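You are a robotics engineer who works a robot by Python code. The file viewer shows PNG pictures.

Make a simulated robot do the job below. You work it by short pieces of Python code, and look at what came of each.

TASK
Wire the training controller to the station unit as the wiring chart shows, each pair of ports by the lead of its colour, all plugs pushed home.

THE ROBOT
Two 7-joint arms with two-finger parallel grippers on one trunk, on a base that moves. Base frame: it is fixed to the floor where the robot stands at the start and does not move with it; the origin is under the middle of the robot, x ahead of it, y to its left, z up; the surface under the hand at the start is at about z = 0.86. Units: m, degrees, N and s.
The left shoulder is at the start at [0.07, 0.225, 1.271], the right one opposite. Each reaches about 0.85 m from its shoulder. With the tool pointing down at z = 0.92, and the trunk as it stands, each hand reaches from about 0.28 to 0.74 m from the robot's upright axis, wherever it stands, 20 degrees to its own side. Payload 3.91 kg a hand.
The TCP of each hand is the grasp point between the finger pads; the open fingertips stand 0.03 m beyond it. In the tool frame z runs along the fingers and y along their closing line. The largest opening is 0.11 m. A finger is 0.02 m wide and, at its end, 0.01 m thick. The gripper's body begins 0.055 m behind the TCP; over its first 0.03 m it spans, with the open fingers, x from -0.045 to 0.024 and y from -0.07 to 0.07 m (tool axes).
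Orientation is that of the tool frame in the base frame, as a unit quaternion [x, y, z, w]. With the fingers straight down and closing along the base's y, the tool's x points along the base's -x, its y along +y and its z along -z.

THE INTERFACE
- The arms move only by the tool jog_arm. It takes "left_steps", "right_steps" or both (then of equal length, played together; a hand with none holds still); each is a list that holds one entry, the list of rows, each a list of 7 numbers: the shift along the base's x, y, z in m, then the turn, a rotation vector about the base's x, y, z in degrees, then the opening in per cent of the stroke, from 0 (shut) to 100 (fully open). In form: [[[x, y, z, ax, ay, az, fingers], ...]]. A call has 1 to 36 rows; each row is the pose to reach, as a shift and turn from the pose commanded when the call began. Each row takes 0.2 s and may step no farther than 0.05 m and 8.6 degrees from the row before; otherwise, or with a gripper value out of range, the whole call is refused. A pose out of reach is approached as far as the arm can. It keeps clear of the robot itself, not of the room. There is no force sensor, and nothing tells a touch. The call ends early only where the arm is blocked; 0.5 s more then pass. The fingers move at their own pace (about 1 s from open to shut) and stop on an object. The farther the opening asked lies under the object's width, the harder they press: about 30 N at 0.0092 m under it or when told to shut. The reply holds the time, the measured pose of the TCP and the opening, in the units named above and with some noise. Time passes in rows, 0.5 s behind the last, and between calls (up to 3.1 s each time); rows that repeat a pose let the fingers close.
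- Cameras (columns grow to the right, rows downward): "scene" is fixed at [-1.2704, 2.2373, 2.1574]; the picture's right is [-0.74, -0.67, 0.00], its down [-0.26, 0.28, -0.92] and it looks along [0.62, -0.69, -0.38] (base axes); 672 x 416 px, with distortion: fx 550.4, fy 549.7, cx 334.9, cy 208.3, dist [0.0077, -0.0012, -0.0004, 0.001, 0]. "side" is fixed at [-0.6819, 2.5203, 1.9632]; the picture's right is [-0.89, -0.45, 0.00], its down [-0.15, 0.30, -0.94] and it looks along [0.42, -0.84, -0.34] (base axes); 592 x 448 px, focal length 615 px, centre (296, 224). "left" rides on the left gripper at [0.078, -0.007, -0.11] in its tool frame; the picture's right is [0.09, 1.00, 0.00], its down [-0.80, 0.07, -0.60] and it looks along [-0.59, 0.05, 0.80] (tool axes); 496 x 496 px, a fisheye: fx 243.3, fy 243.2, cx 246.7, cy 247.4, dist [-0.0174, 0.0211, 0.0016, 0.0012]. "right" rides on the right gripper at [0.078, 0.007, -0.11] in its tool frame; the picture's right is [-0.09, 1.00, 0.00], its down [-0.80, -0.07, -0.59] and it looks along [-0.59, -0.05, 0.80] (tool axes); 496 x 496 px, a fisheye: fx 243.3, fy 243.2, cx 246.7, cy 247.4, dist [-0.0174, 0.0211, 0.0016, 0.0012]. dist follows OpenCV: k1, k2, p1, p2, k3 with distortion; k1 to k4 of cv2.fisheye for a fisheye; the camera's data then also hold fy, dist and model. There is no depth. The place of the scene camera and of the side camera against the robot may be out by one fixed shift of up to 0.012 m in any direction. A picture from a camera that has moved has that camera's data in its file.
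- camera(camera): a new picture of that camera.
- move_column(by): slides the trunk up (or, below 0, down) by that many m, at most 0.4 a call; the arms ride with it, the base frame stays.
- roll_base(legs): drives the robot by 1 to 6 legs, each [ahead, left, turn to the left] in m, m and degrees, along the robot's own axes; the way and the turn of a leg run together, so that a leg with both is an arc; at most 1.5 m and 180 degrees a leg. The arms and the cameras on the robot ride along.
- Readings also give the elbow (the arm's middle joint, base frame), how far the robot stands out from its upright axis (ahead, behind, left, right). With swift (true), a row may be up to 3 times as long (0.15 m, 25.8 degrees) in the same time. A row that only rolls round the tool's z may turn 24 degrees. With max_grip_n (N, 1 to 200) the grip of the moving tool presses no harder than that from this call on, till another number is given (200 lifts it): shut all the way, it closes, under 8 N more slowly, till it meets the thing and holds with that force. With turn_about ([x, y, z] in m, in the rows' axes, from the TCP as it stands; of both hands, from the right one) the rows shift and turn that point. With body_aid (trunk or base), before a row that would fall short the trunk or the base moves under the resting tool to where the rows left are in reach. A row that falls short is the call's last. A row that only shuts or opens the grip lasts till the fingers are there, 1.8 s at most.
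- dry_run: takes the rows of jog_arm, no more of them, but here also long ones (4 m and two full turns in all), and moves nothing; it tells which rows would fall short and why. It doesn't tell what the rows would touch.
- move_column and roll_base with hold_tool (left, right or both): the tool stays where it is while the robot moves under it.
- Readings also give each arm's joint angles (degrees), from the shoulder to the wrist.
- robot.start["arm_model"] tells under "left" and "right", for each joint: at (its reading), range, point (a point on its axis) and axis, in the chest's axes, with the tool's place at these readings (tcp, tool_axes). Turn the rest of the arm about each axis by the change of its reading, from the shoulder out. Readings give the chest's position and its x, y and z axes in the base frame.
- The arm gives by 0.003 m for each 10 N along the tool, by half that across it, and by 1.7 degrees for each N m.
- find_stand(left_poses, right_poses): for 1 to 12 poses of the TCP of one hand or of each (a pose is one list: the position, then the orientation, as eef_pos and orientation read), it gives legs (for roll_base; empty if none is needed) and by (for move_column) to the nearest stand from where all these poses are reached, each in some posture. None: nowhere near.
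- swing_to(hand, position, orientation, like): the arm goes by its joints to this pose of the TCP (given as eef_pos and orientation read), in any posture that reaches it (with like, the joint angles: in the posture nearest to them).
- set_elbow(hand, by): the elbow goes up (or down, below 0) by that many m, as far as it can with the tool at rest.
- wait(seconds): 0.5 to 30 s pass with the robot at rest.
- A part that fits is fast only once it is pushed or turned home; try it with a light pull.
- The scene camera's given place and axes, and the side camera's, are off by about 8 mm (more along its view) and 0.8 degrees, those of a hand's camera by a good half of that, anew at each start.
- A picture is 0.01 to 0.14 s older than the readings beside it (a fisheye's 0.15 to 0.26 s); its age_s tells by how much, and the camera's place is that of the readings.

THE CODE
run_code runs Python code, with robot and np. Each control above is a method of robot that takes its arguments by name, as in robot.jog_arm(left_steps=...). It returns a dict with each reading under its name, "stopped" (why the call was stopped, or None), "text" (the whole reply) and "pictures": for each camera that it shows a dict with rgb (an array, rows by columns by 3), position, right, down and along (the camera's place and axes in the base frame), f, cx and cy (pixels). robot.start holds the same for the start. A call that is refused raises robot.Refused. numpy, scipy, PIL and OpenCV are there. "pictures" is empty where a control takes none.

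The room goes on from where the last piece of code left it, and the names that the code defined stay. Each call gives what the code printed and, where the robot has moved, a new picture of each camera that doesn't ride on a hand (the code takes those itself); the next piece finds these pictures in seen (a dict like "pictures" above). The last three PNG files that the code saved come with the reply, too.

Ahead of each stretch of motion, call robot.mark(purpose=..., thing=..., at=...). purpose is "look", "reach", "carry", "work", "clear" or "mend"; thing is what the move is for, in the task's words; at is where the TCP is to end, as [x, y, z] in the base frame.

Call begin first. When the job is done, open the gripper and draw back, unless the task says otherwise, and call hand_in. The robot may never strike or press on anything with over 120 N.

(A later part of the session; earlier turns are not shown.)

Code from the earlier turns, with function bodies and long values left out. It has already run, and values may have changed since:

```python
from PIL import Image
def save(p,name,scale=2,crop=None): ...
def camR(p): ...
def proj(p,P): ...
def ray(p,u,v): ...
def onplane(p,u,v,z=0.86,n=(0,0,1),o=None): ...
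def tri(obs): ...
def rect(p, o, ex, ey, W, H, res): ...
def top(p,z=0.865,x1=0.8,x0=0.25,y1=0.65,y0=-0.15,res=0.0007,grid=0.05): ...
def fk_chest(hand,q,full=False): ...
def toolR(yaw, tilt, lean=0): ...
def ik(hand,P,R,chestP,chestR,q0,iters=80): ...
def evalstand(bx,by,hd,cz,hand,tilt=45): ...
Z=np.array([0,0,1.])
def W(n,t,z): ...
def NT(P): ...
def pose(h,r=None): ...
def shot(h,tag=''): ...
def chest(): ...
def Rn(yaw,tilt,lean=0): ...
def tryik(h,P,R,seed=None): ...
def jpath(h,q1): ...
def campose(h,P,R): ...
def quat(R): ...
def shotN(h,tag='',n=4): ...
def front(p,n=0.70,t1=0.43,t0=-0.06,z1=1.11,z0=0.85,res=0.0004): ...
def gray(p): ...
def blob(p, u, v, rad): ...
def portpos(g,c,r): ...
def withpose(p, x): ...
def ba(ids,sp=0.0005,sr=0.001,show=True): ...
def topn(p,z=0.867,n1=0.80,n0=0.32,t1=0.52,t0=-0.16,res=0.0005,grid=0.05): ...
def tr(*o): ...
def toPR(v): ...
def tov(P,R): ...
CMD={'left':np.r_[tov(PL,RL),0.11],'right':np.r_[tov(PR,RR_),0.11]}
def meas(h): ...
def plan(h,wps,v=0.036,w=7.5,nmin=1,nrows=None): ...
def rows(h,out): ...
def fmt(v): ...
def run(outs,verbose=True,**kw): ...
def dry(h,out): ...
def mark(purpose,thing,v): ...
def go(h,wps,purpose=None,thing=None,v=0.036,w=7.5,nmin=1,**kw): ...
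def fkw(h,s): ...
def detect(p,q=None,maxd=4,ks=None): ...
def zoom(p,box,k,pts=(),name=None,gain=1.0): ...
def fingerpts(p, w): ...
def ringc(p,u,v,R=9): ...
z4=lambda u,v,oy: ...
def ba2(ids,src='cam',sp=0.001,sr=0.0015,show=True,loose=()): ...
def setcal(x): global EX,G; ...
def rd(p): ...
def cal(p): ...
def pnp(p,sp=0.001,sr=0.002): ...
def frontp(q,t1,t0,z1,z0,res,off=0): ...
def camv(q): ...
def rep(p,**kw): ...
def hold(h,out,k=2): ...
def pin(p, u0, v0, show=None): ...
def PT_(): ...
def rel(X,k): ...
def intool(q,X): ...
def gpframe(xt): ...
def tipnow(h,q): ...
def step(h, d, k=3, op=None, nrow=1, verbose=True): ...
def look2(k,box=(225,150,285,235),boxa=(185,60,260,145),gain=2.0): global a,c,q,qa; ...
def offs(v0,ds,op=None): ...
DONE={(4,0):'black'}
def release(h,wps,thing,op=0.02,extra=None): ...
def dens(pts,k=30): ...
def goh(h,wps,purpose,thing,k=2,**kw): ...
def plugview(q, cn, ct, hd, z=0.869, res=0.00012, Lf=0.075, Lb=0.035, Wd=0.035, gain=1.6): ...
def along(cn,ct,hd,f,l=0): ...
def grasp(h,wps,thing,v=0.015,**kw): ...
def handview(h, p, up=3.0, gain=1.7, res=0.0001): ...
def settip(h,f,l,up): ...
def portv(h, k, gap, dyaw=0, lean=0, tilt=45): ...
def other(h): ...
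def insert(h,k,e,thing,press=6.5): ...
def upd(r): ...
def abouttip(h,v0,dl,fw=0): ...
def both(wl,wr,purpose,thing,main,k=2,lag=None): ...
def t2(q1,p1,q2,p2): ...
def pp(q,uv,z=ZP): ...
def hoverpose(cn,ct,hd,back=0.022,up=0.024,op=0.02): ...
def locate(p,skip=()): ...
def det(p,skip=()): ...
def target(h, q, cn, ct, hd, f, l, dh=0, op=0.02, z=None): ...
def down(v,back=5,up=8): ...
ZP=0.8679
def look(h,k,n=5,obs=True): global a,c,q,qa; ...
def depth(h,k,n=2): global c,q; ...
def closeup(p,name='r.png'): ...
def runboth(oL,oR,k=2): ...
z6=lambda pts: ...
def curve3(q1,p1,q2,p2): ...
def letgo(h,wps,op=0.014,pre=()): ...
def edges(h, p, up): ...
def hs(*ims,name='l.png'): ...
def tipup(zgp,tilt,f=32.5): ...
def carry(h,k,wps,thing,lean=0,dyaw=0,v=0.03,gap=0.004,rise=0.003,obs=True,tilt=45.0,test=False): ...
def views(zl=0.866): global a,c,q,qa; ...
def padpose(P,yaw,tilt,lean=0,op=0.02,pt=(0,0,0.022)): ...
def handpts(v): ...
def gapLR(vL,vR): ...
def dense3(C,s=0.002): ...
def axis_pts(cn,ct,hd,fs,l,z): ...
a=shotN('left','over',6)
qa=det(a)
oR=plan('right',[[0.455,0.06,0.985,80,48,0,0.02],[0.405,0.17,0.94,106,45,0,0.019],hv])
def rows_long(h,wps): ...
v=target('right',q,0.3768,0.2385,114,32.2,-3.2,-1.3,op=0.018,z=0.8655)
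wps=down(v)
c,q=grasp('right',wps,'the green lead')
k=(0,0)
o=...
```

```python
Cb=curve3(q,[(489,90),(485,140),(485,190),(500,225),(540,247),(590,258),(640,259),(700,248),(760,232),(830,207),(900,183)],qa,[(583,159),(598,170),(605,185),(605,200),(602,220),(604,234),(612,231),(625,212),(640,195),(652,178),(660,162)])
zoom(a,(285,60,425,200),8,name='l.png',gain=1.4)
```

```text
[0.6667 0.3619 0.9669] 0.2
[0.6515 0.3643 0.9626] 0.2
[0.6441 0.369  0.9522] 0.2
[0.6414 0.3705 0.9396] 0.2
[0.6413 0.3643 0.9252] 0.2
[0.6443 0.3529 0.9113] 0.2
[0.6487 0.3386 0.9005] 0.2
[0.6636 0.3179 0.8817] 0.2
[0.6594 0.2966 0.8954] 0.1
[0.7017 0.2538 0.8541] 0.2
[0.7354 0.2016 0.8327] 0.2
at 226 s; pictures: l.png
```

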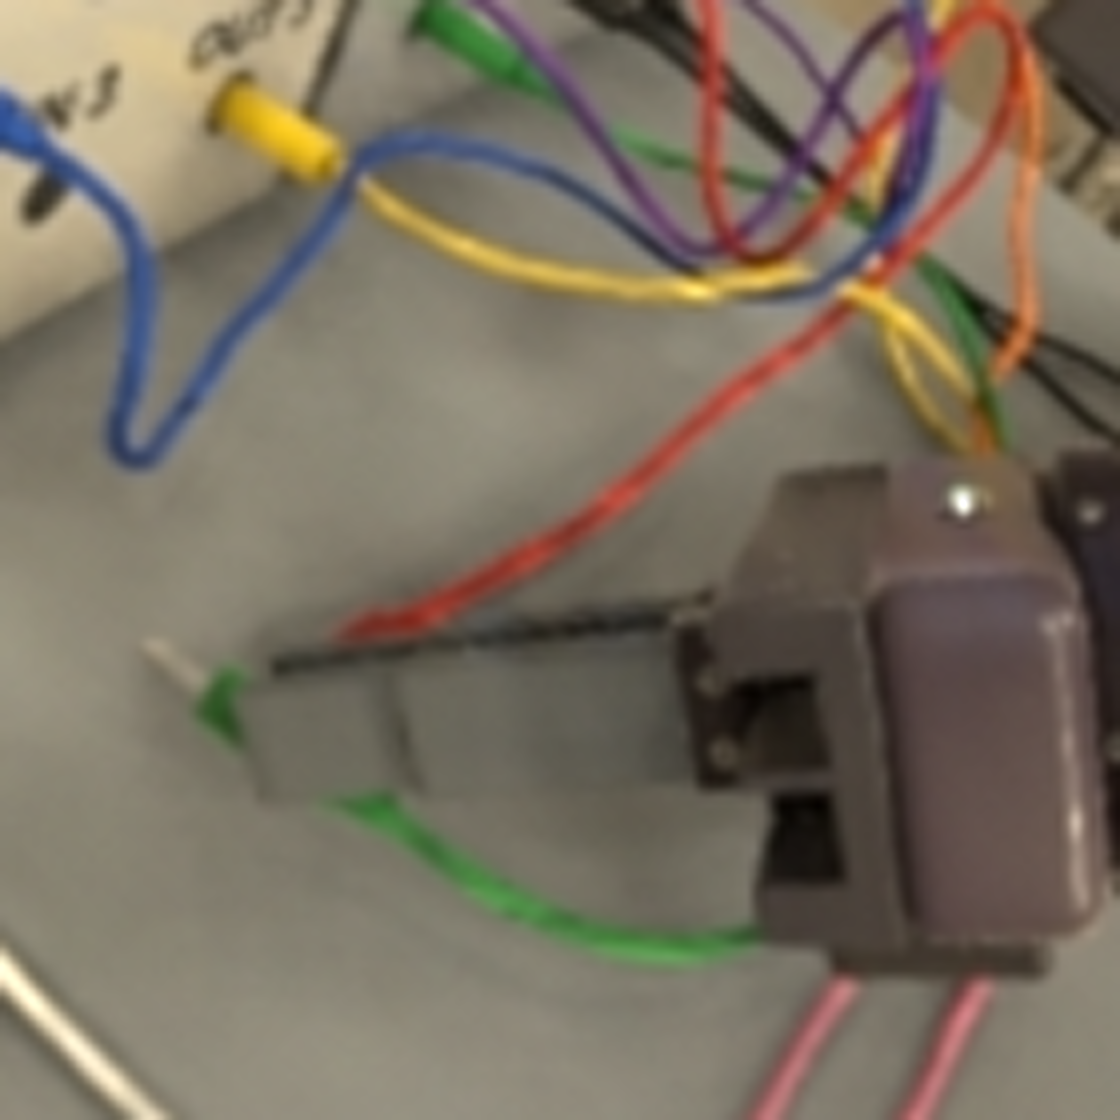

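```python
pv=portv('right',k,0.004,lean=22);print(fmt(pv))
o=plan('right',[[0.605,pv[1]+0.003,0.888,2,45,22,0],[0.64,pv[1],0.888,pv[3],45,22,0],[0.661,pv[1],0.899,pv[3],45,22,0],pv],v=0.017)
print(len(o),dry('right',np.vstack([o,offs(pv,[(15,0,0),(34,0,0)])])))
run({'right':hold('right',o,2)});e=look('right',k);save(c,'l.png')
```

```text
[0.6732 0.3626 0.9046 | 0.7 45.0 22.0 | 0.0000]
8 every row is in reach
right 10 rows cmd [0.6732 0.3626 0.9046 | 0.7 45.0 22.0 | 0.0000] meas [0.6722 0.3634 0.9047 | 0.8 44.9 22.2 | 0.0106] q [50, 1, -73, 71, -12, -55, -80]
tip [-4.39  1.5   0.42] [0.6727 0.3640 0.9050 | 0.8 44.9 22.1 | 0.0000] 2 ports rms 0.03
obs box 218 53 4 ports rms 0.04 1 mm up = px [ 0.9 -4.8]
at 228 s; pictures: scene, side, r.png, l.png
```

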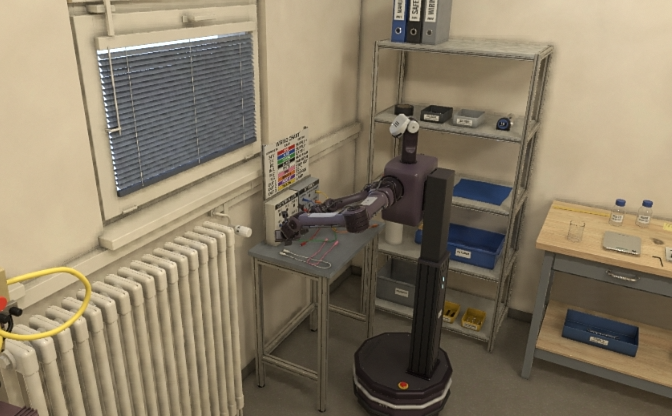

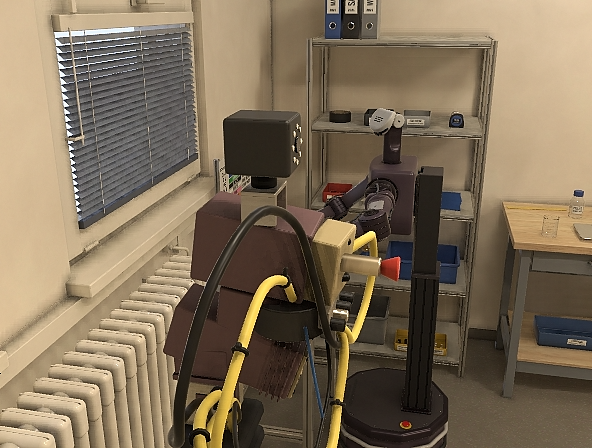

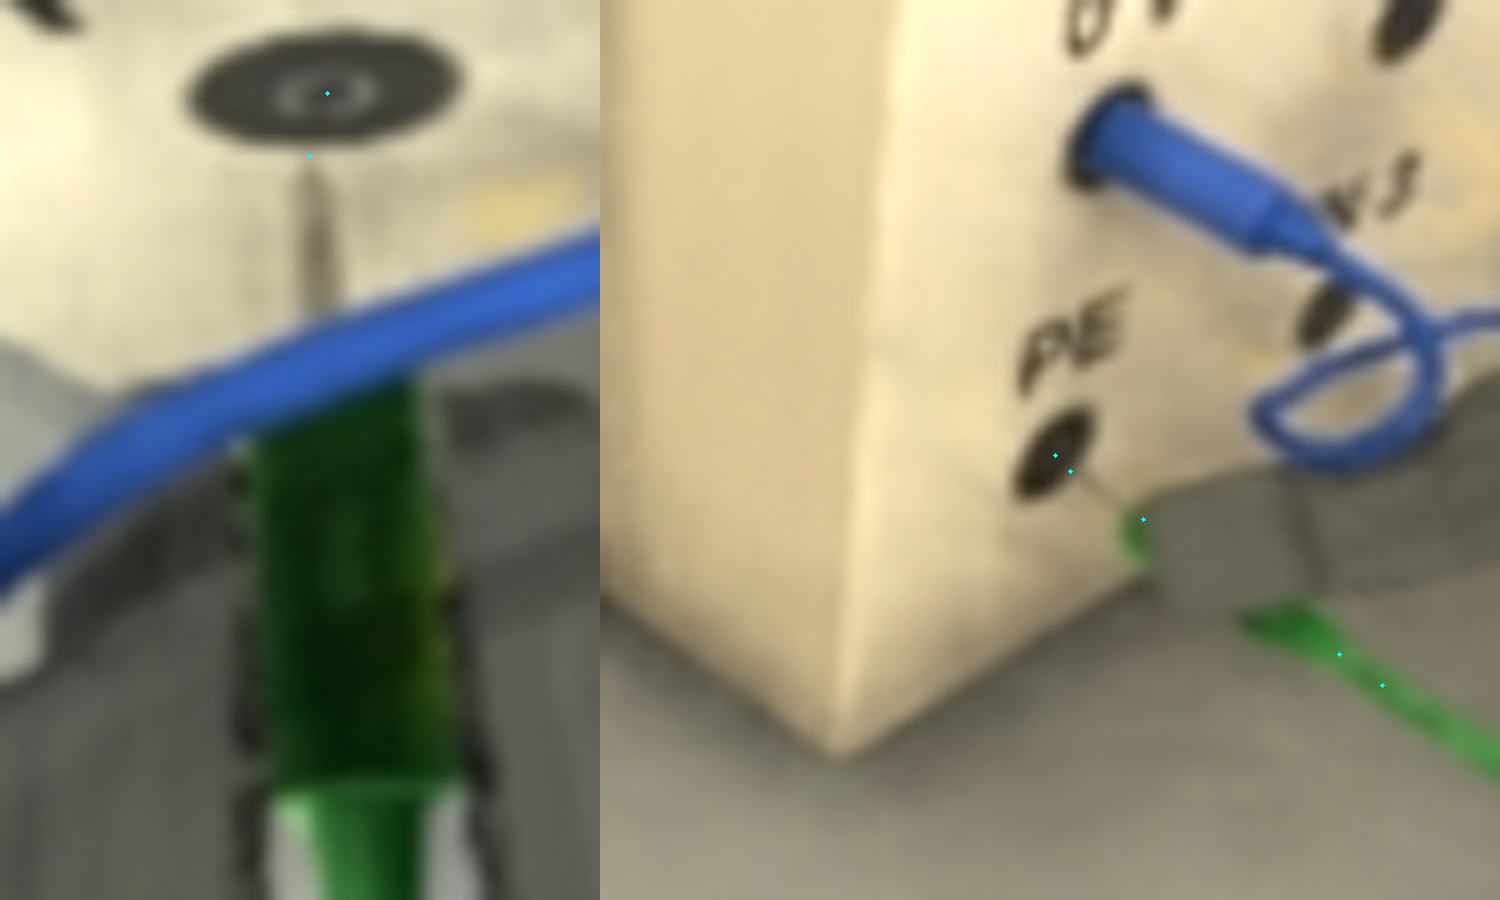

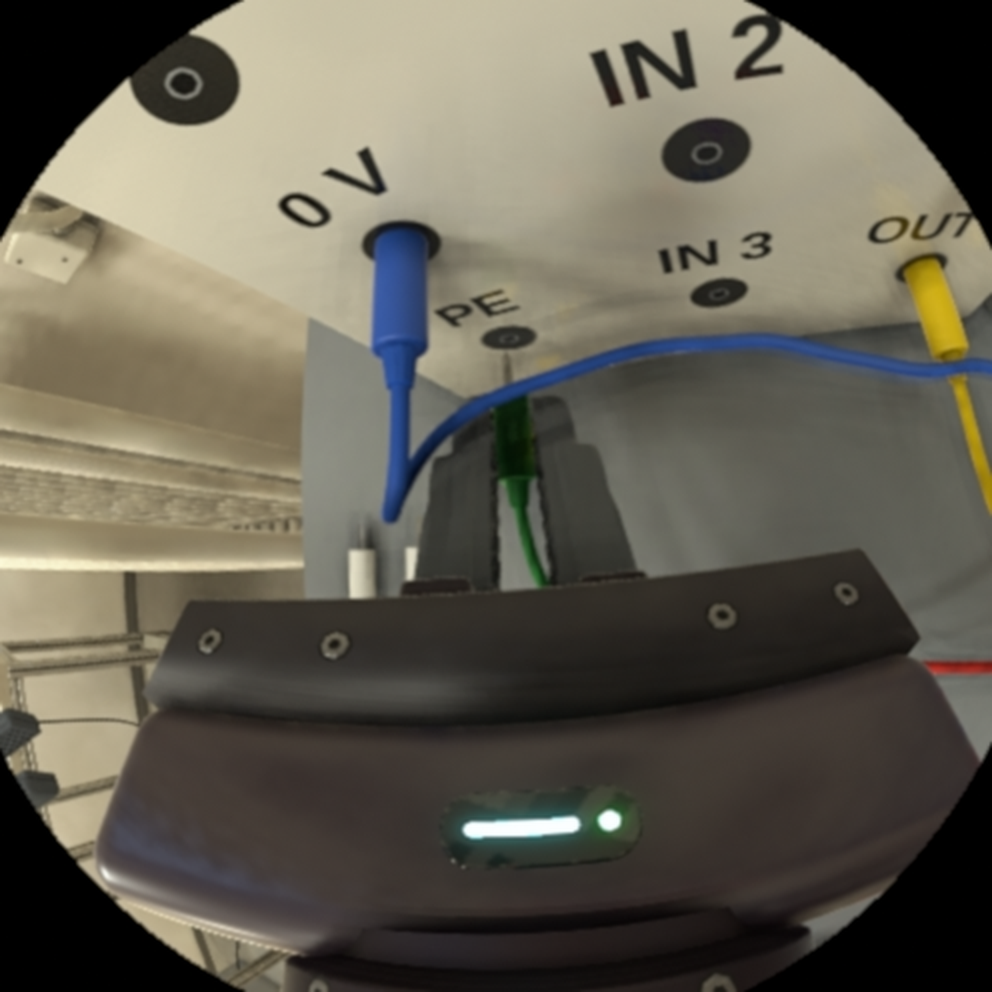

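```python
o=offs(CMD['right'],[(-e[0]-2.6,-e[1],-e[2])]);mark('work','the green lead',offs(o[0],[(16.9,0,0)])[0]);run({'right':hold('right',o,2)})
e=look('right',k,obs=True);print([ob[:1] if not isinstance(ob,dict) else ob for ob in c['obs']][:4] if isinstance(c['obs'],list) else c['obs'].keys())
```

```text
right 3 rows cmd [0.6750 0.3611 0.9041 | 0.7 45.0 22.0 | 0.0000] meas [0.6756 0.3603 0.9041 | 0.8 44.9 22.2 | 0.0106] q [50, 1, -73, 71, -12, -54, -80]
tip [-2.01 -0.39 -1.01] [0.6752 0.3622 0.9036 | 0.8 44.9 22.1 | 0.0000] 2 ports rms 0.03
obs box 218 53 4 ports rms 0.04 1 mm up = px [ 0.8 -4.8]
dict_keys([(1, 0), (1, 1)])
at 229 s; pictures: scene, side, r.png
```

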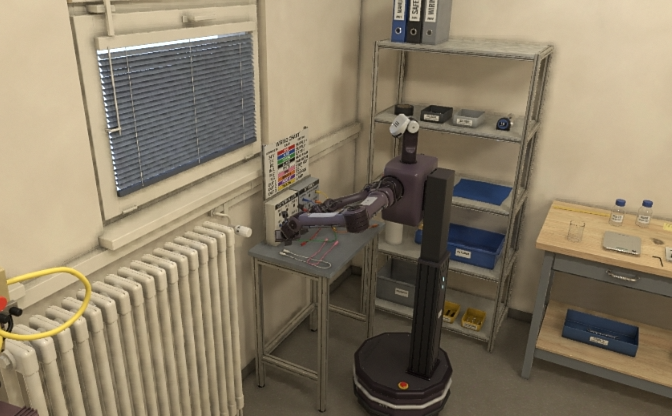

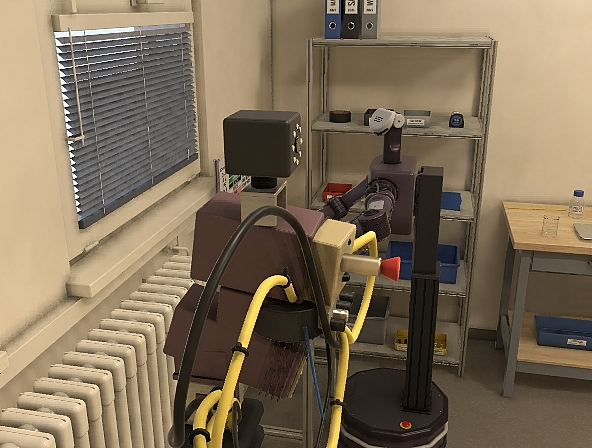

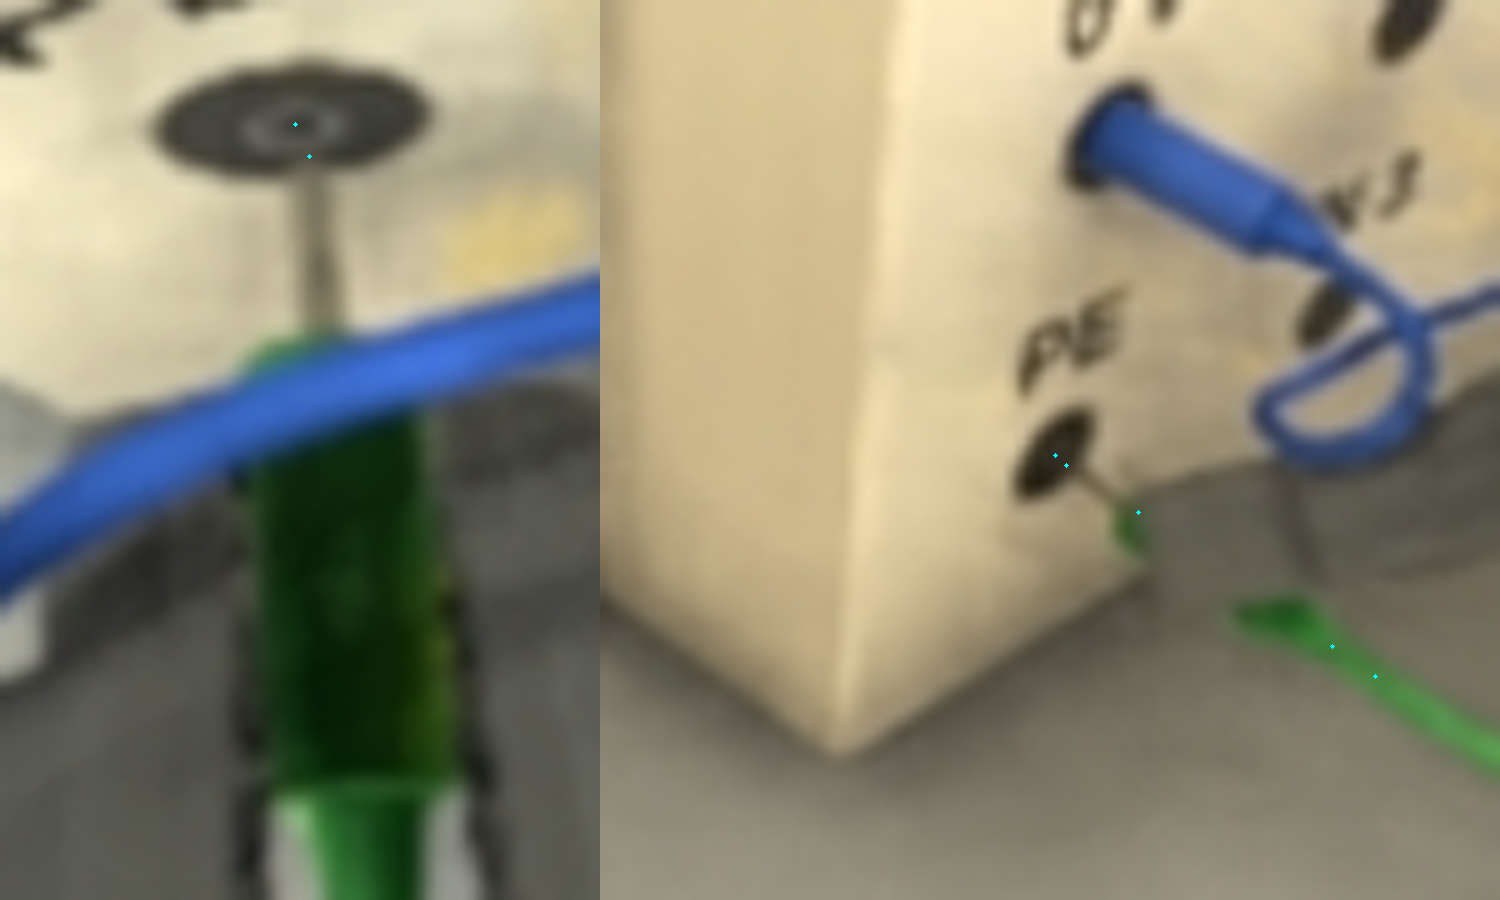

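```python
ok=insert('right',k,e*np.array([1,0.8,0.8]),'the green lead')
if ok: DONE[k]='green'
c=shotN('right','in',4);closeup(c,'r.png')
a=shotN('left','over',6);qa=det(a);zoom(a,(240,10,496,270),4,name='l.png',gain=1.4)
```

```text
right 6 rows cmd [0.6840 0.3616 0.9049 | 0.7 45.0 22.0 | 0.0000] meas [0.6824 0.3618 0.9042 | 0.7 44.6 22.1 | 0.0106] q [50, 0, -72, 69, -13, -53, -80]
  tip [ 5.43 -0.17 -0.23] 2 ports rms 0.00 tilt 44.7
right 5 rows cmd [0.6978 0.3617 0.9049 | 0.7 45.0 22.0 | 0.0000] meas [0.6919 0.3619 0.9056 | 0.9 44.5 21.9 | 0.0106] q [51, -1, -71, 66, -14, -52, -80]
  tip [1.492e+01 1.000e-02 4.000e-02] 3 ports rms 0.03 tilt 44.4
right 3 rows cmd [0.6893 0.3616 0.9049 | 0.7 45.0 22.0 | 0.0000] meas [0.6919 0.3620 0.9053 | 0.9 45.0 22.3 | 0.0106] q [51, 0, -72, 67, -13, -52, -80]
  tip [1.483e+01 1.000e-02 1.100e-01] 3 ports rms 0.05 tilt 44.9
holds
left 4 ports rms 0.04 pnp [0.5555 0.5604 0.9991 | -48.1 51.9 -0.0 | 0.0000]
at 232 s; pictures: scene, side, r.png, l.png
```

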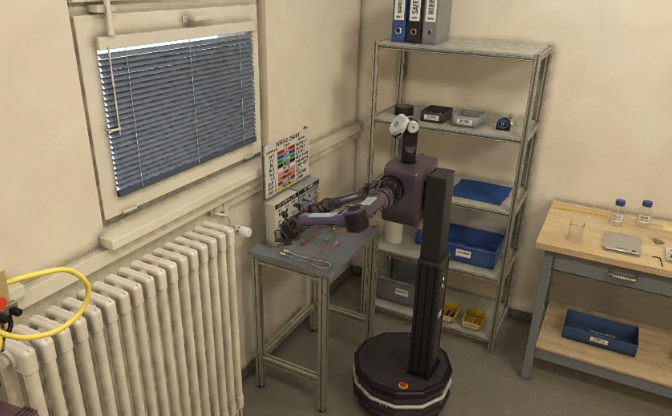

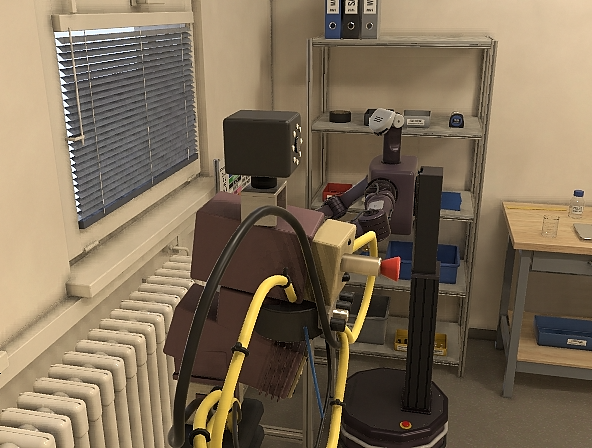

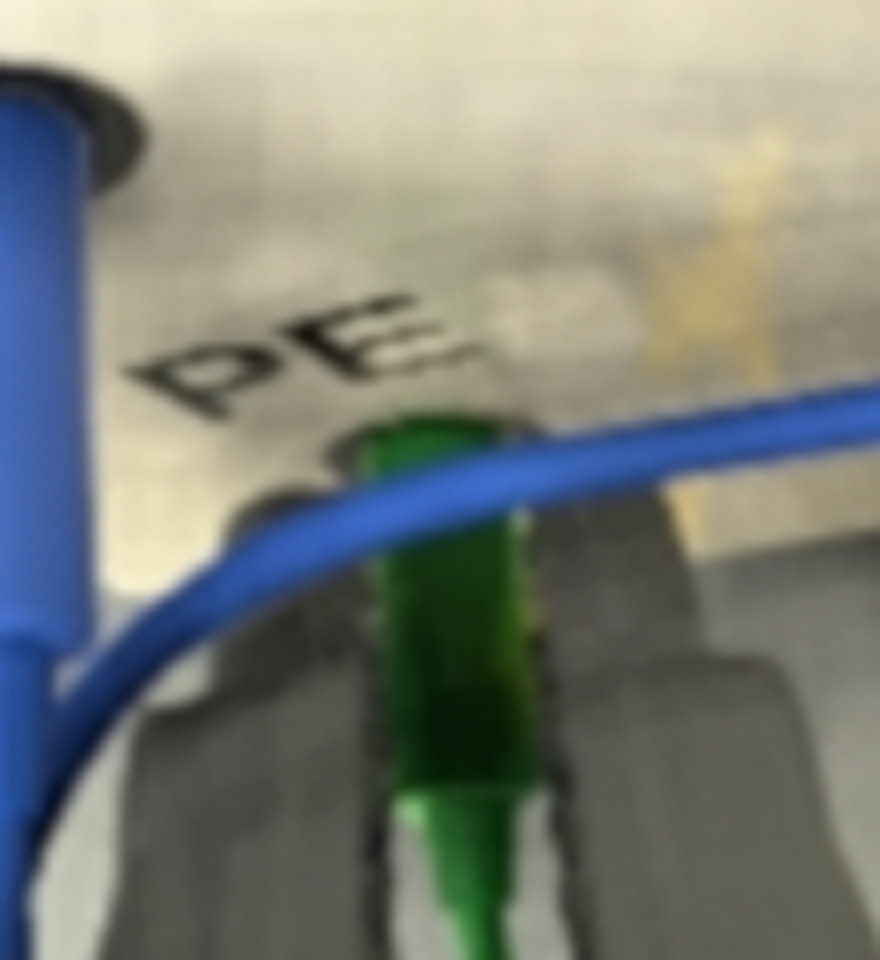

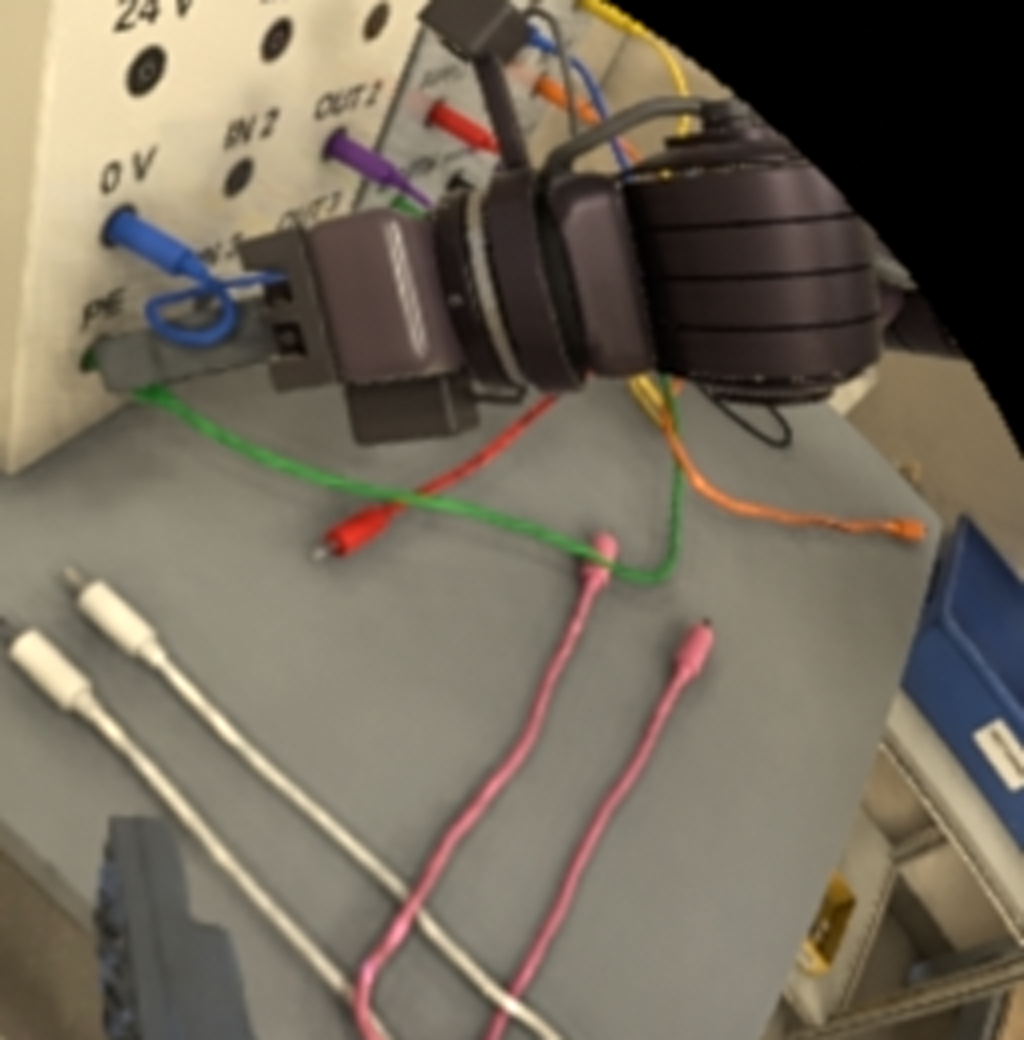

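```python
def release2(h,wps,op=0.02,d=0.042):
    v=offs(CMD[h],[(1.8,0,0)],op)[0]; c0=CMD[h].copy(); CMD[h]=v
    ax=NT(-Rn(*v[3:6])[:,2]*d+0.003*Z)
    out=plan(h,[v+np.r_[ax,0,0,0,0]]+wps); CMD[h]=c0
    return np.vstack([[v,v,v],out])
oR=release2('right',[[0.60,0.32,0.965,18,46,12,0.02],[0.565,0.28,0.965,58,46,0,0.02]],op=0.018)
print(len(oR),dry('right',oR))
mark('clear','the green lead',oR[-1]);run({'right':hold('right',oR,2)})
views()
```

```text
15 every row is in reach
right 17 rows cmd [0.5650 0.2800 0.9650 | 58.0 46.0 0.0 | 0.0200] meas [0.5659 0.2807 0.9650 | 57.9 45.8 -0.0 | 0.0194] q [48, 26, -59, 104, -53, -33, -107]
left 5 ports rms 0.03 pnp [0.5547 0.5601 0.9997 | -48.1 51.9 0.0 | 0.0000]
right 3 ports rms 0.03 pnp [0.5659 0.2808 0.9650 | 58.0 45.7 -0.1 | 0.0000]
at 236 s; pictures: scene, side, l.png, r.png
```

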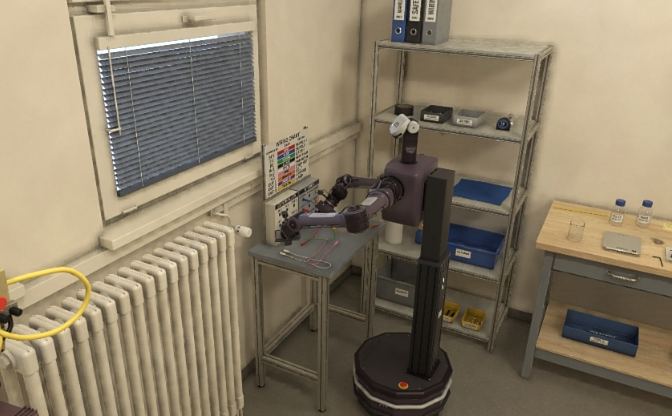

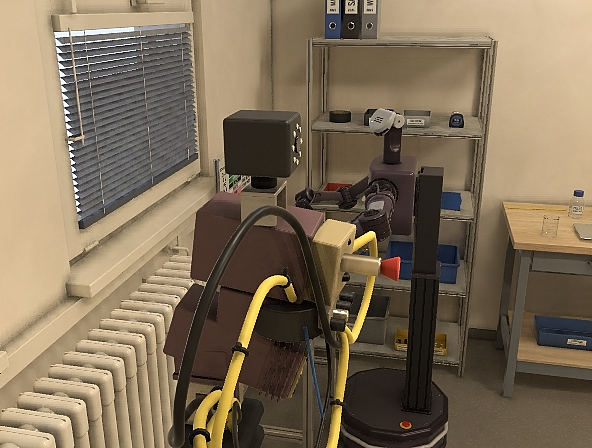

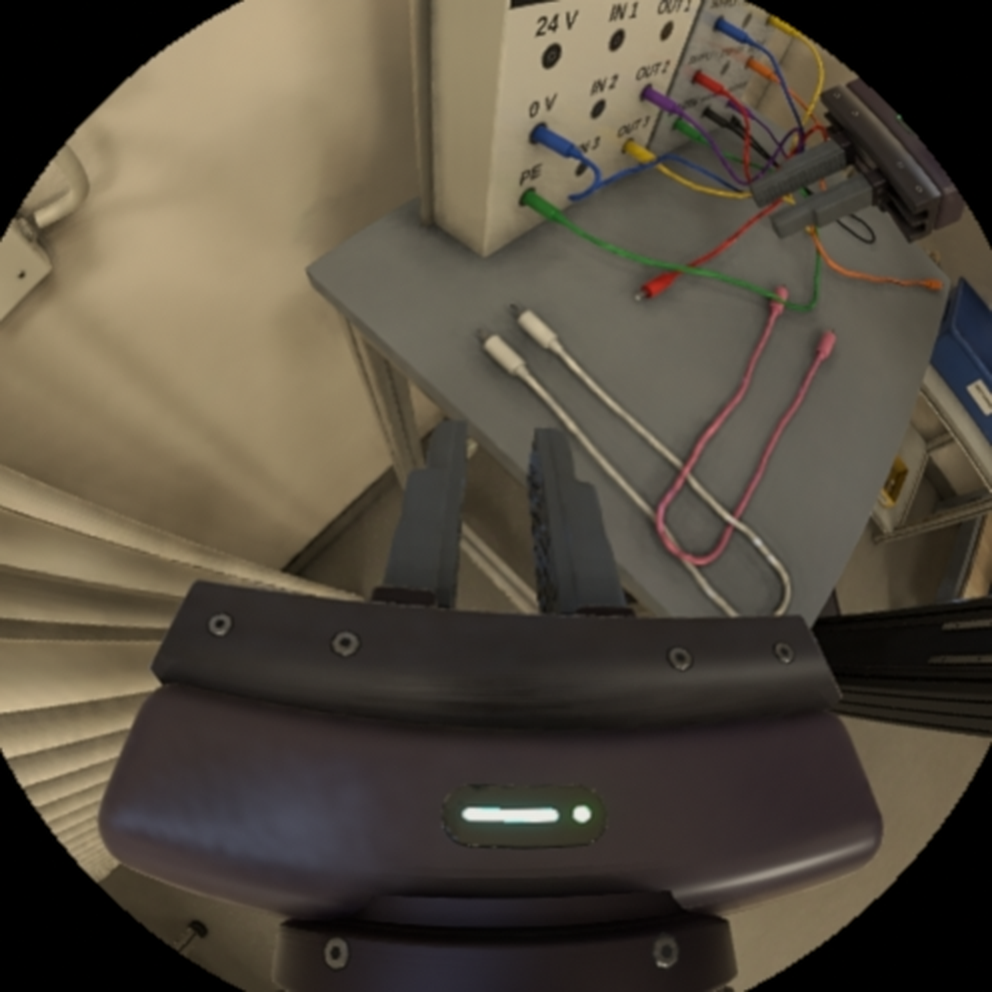

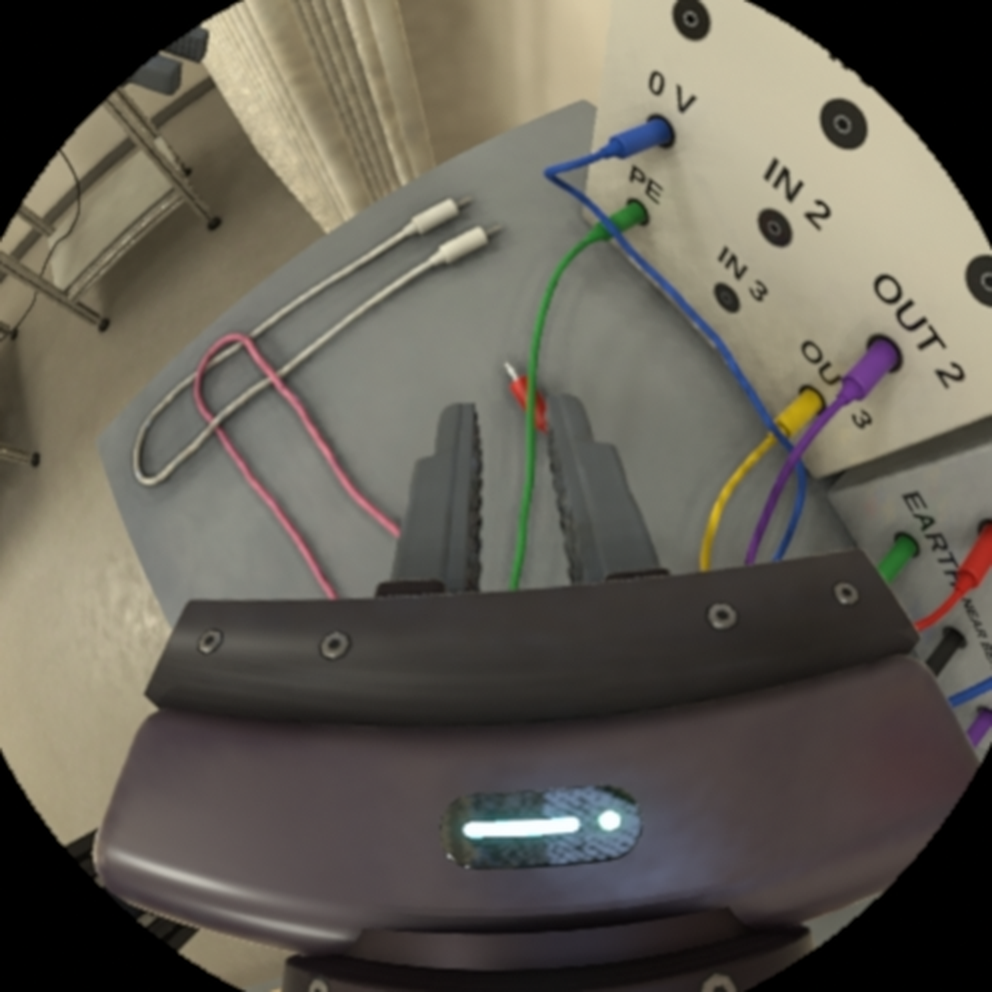

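```python
print('green');Cg=curve3(q,[(590,240),(562,268),(543,310),(535,355),(531,400),(529,450),(526,500),(521,550),(516,585)],qa,[(556,218),(580,236),(610,250),(640,261),(680,269),(720,279),(760,292),(790,304),(808,306),(814,295),(818,260)])
print('blue');Cb=curve3(q,[(590,159),(560,170),(565,184),(600,215),(640,260),(690,315),(730,365),(770,415),(797,455)],qa,[(585,160),(597,170),(598,183),(588,194),(572,199),(580,193),(600,183),(625,172),(650,162),(670,157),(700,162)])
print('redA',pp(q,(507,363)),pp(q,(536,415)))
print('pinkA',pp(qa,(782,287)),pp(qa,(779,312)),'pinkB',pp(qa,(831,333)),pp(qa,(823,358)))
A=topn(qa,n1=0.72,n0=0.30,t1=0.52,t0=-0.16,res=0.0006);Image.fromarray(np.clip(A*1.5,0,255).astype(np.uint8)).save('l.png')
hs(plugview(q,0.602,0.322,84,z=ZP,Lf=0.05),zoom(a,(360,110,440,185),9,gain=1.5),name='r.png')
```

```text
green
[0.6758 0.3626 0.9039] 0.3
[0.6528 0.358  0.9009] 0.2
[0.63   0.3451 0.8972] 0.2
[0.6126 0.3289 0.8931] 0.3
[0.5971 0.3118 0.8913] 0.3
[0.5815 0.2932 0.8882] 0.2
[0.5665 0.2755 0.8843] 0.2
[0.5508 0.2581 0.8805] 0.1
[0.5392 0.2461 0.878 ] 0.3
blue
[0.6667 0.3626 0.9677] 0.2
[0.6549 0.3675 0.9634] 0.2
[0.6554 0.3643 0.957 ] 0.2
[0.6636 0.349  0.945 ] 0.2
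[0.6749 0.3291 0.9244] 0.2
[0.6911 0.2994 0.899 ] 0.2
[0.6644 0.2638 0.936 ] 0.1
[0.6827 0.2353 0.9093] 0.1
[0.7486 0.1931 0.8095] 0.1
redA [0.6047084  0.34281575 0.869     ] [0.59900129 0.30977949 0.869     ]
pinkA [0.52597116 0.20225752 0.869     ] [0.51354031 0.23544133 0.869     ] pinkB [0.46318417 0.19924802 0.869     ] [0.45708798 0.23703864 0.869     ]
at 236 s; pictures: l.png, r.png
```

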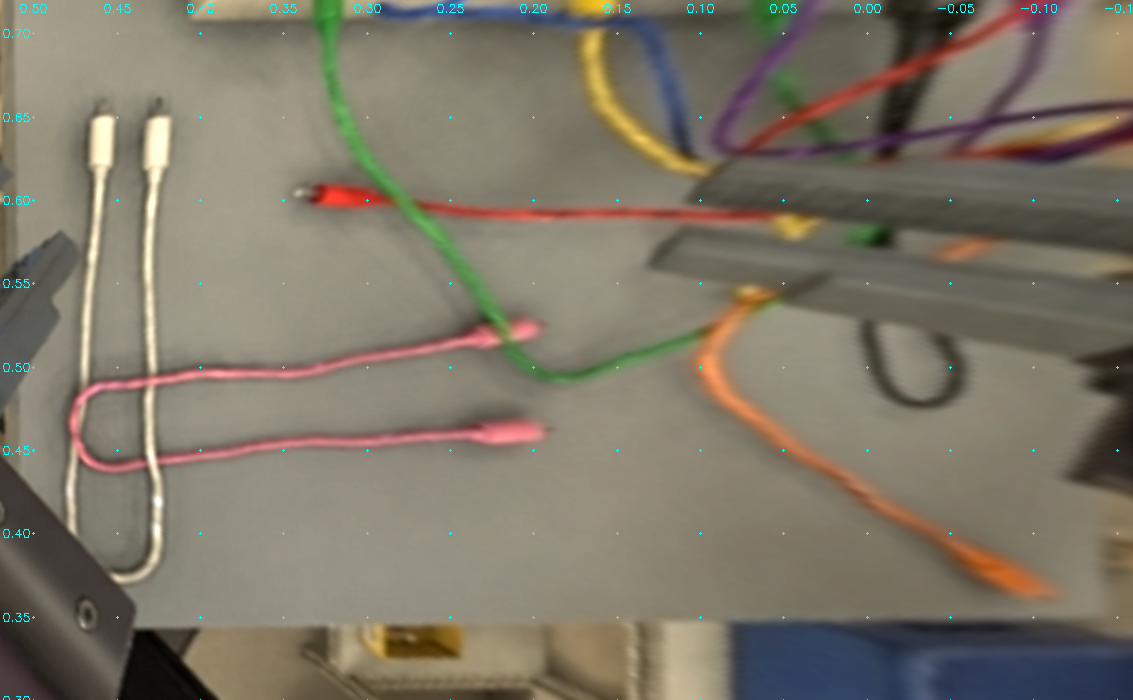

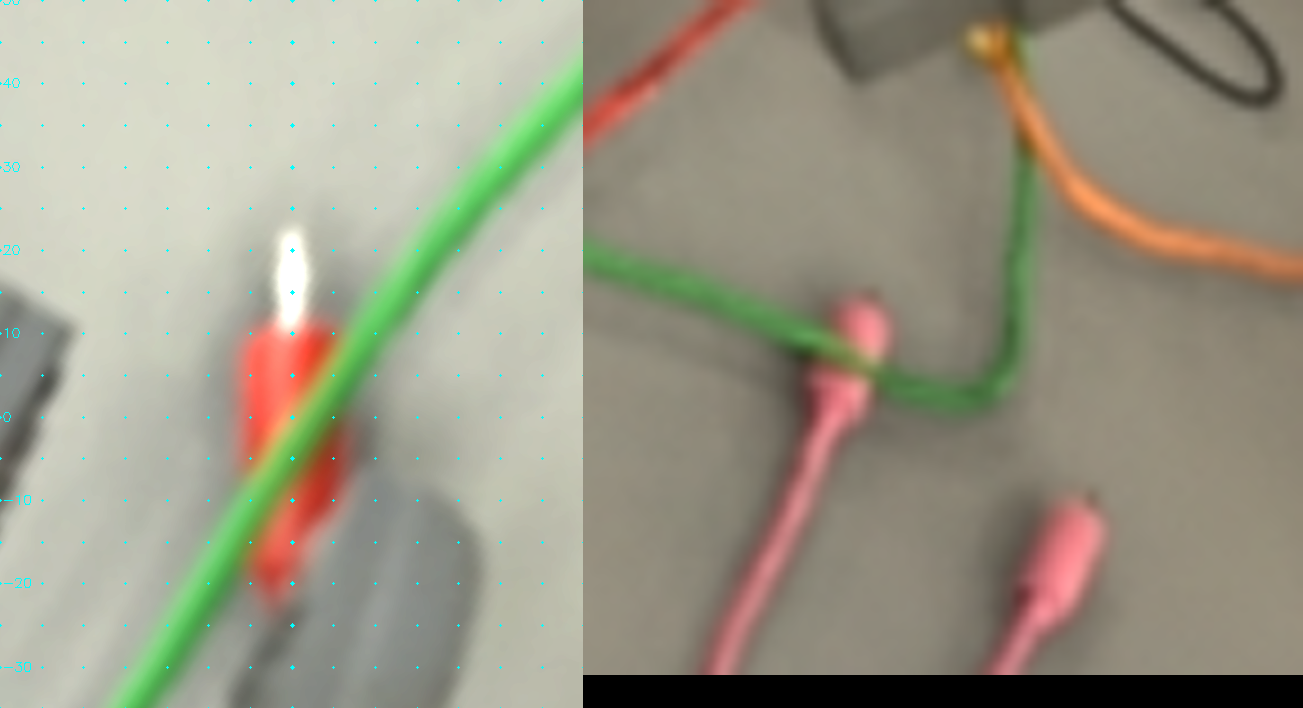

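```python
def ap(f,l=0): return list(along(0.602,0.322,84,f,l))
wps=[ap(-50,3)+[0.925,68,56,0,0.019],ap(-49,0.5)+[0.885,74,58,0,0.018],ap(-42)+[0.871,79,53,0,0.018],ap(-22)+[0.869,84,45,0,0.018]]
o=plan('right',wps,v=0.02,w=6)
DG=dense3(Cg);print(len(o),dry('right',o))
for v_ in o:
    P_,R_=toPR(v_);L=(DG-P_)@R_;m=np.abs(L[:,1])<0.021
    print(fmt(v_),'green in tool x',np.round(1000*L[m][[0,-1],0]),'z',np.round(1000*L[m][[0,-1],2]))
```

```text
9 every row is in reach
[0.5727 0.2779 0.9584 | 60.1 48.5 0.0 | 0.0198] green in tool x [ 11. -95.] z [136.  46.]
[0.5845 0.2747 0.9457 | 63.5 52.4 0.0 | 0.0195] green in tool x [ 19. -71.] z [133.  47.]
[0.5932 0.2726 0.9284 | 67.3 55.7 0.0 | 0.0191] green in tool x [ 28. -35.] z [124.  56.]
[0.5951 0.2727 0.9088 | 70.4 57.1 0.0 | 0.0185] green in tool x [ 37. -16.] z [109.  48.]
[0.5961 0.2731 0.8892 | 73.1 58.0 0.0 | 0.0180] green in tool x [49.  0.] z [95. 38.]
[0.5972 0.2771 0.8738 | 77.4 55.1 0.0 | 0.0180] green in tool x [58. 10.] z [75. 25.]
[0.5983 0.2856 0.8699 | 80.9 50.4 0.0 | 0.0180] green in tool x [55.  7.] z [57. 15.]
[0.5992 0.2948 0.8691 | 83.1 46.8 0.0 | 0.0180] green in tool x [48.  1.] z [43.  7.]
[0.5997 0.3001 0.8690 | 84.0 45.0 0.0 | 0.0180] green in tool x [43. -3.] z [37.  3.]
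at 236 s; pictures: scene, side
```

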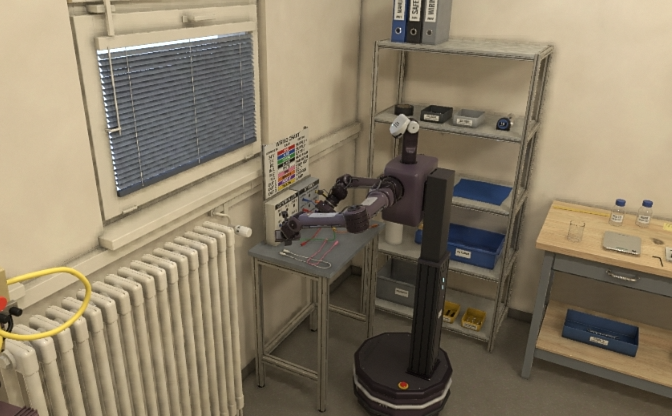

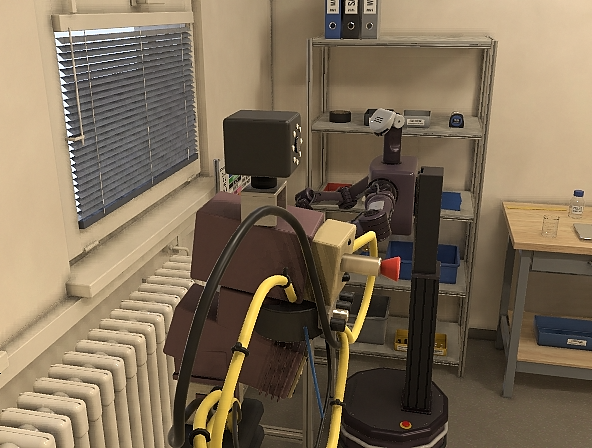

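```python
wps=[ap(-54,0)+[0.925,68,56,0,0.019],ap(-55,-3)+[0.885,75,58,0,0.018],ap(-48,-2)+[0.871,80,53,0,0.018],ap(-23)+[0.869,84,45,0,0.018]]
o=plan('right',wps,v=0.02,w=6);print(len(o),dry('right',o))
for v_ in o[3:]:
    P_,R_=toPR(v_);L=(DG-P_)@R_;m=np.abs(L[:,1])<0.021
    print(fmt(v_),'green in tool x',np.round(1000*L[m][[0,-1],0]),'z',np.round(1000*L[m][[0,-1],2]))
mark('reach','the red lead',ap(-10)+[0.8655,84,45,0,0]);run({'right':hold('right',o,2)})
views();hs(plugview(q,0.602,0.322,84,z=ZP,Lf=0.05),name='p.png')
```

```text
10 every row is in reach
[0.5972 0.2679 0.9184 | 69.2 56.5 0.0 | 0.0188] green in tool x [ 37. -15.] z [122.  65.]
[0.5986 0.2673 0.9010 | 71.9 57.5 0.0 | 0.0183] green in tool x [47. -0.] z [111.  56.]
[0.5992 0.2671 0.8836 | 75.4 57.9 0.0 | 0.0180] green in tool x [57. 14.] z [96. 46.]
[0.5990 0.2719 0.8724 | 79.1 54.3 0.0 | 0.0180] green in tool x [62. 18.] z [76. 32.]
[0.5991 0.2817 0.8697 | 81.9 49.9 0.0 | 0.0180] green in tool x [57. 13.] z [59. 20.]
[0.5994 0.2930 0.8691 | 83.4 46.6 0.0 | 0.0180] green in tool x [49.  4.] z [44.  9.]
[0.5996 0.2991 0.8690 | 84.0 45.0 0.0 | 0.0180] green in tool x [44. -2.] z [37.  4.]
right 12 rows cmd [0.5996 0.2991 0.8690 | 84.0 45.0 0.0 | 0.0180] meas [0.6007 0.2991 0.8687 | 83.9 45.1 -0.2 | 0.0184] q [56, 17, -70, 70, -51, -2, -139]
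left 5 ports rms 0.02 pnp [0.5546 0.5599 0.9999 | -48.1 51.9 0.0 | 0.0000]
right 1 ports rms 0.00 pnp [0.6005 0.3001 0.8687 | 83.9 45.1 -0.1 | 0.0000]
at 239 s; pictures: scene, side, l.png, r.png, p.png
```

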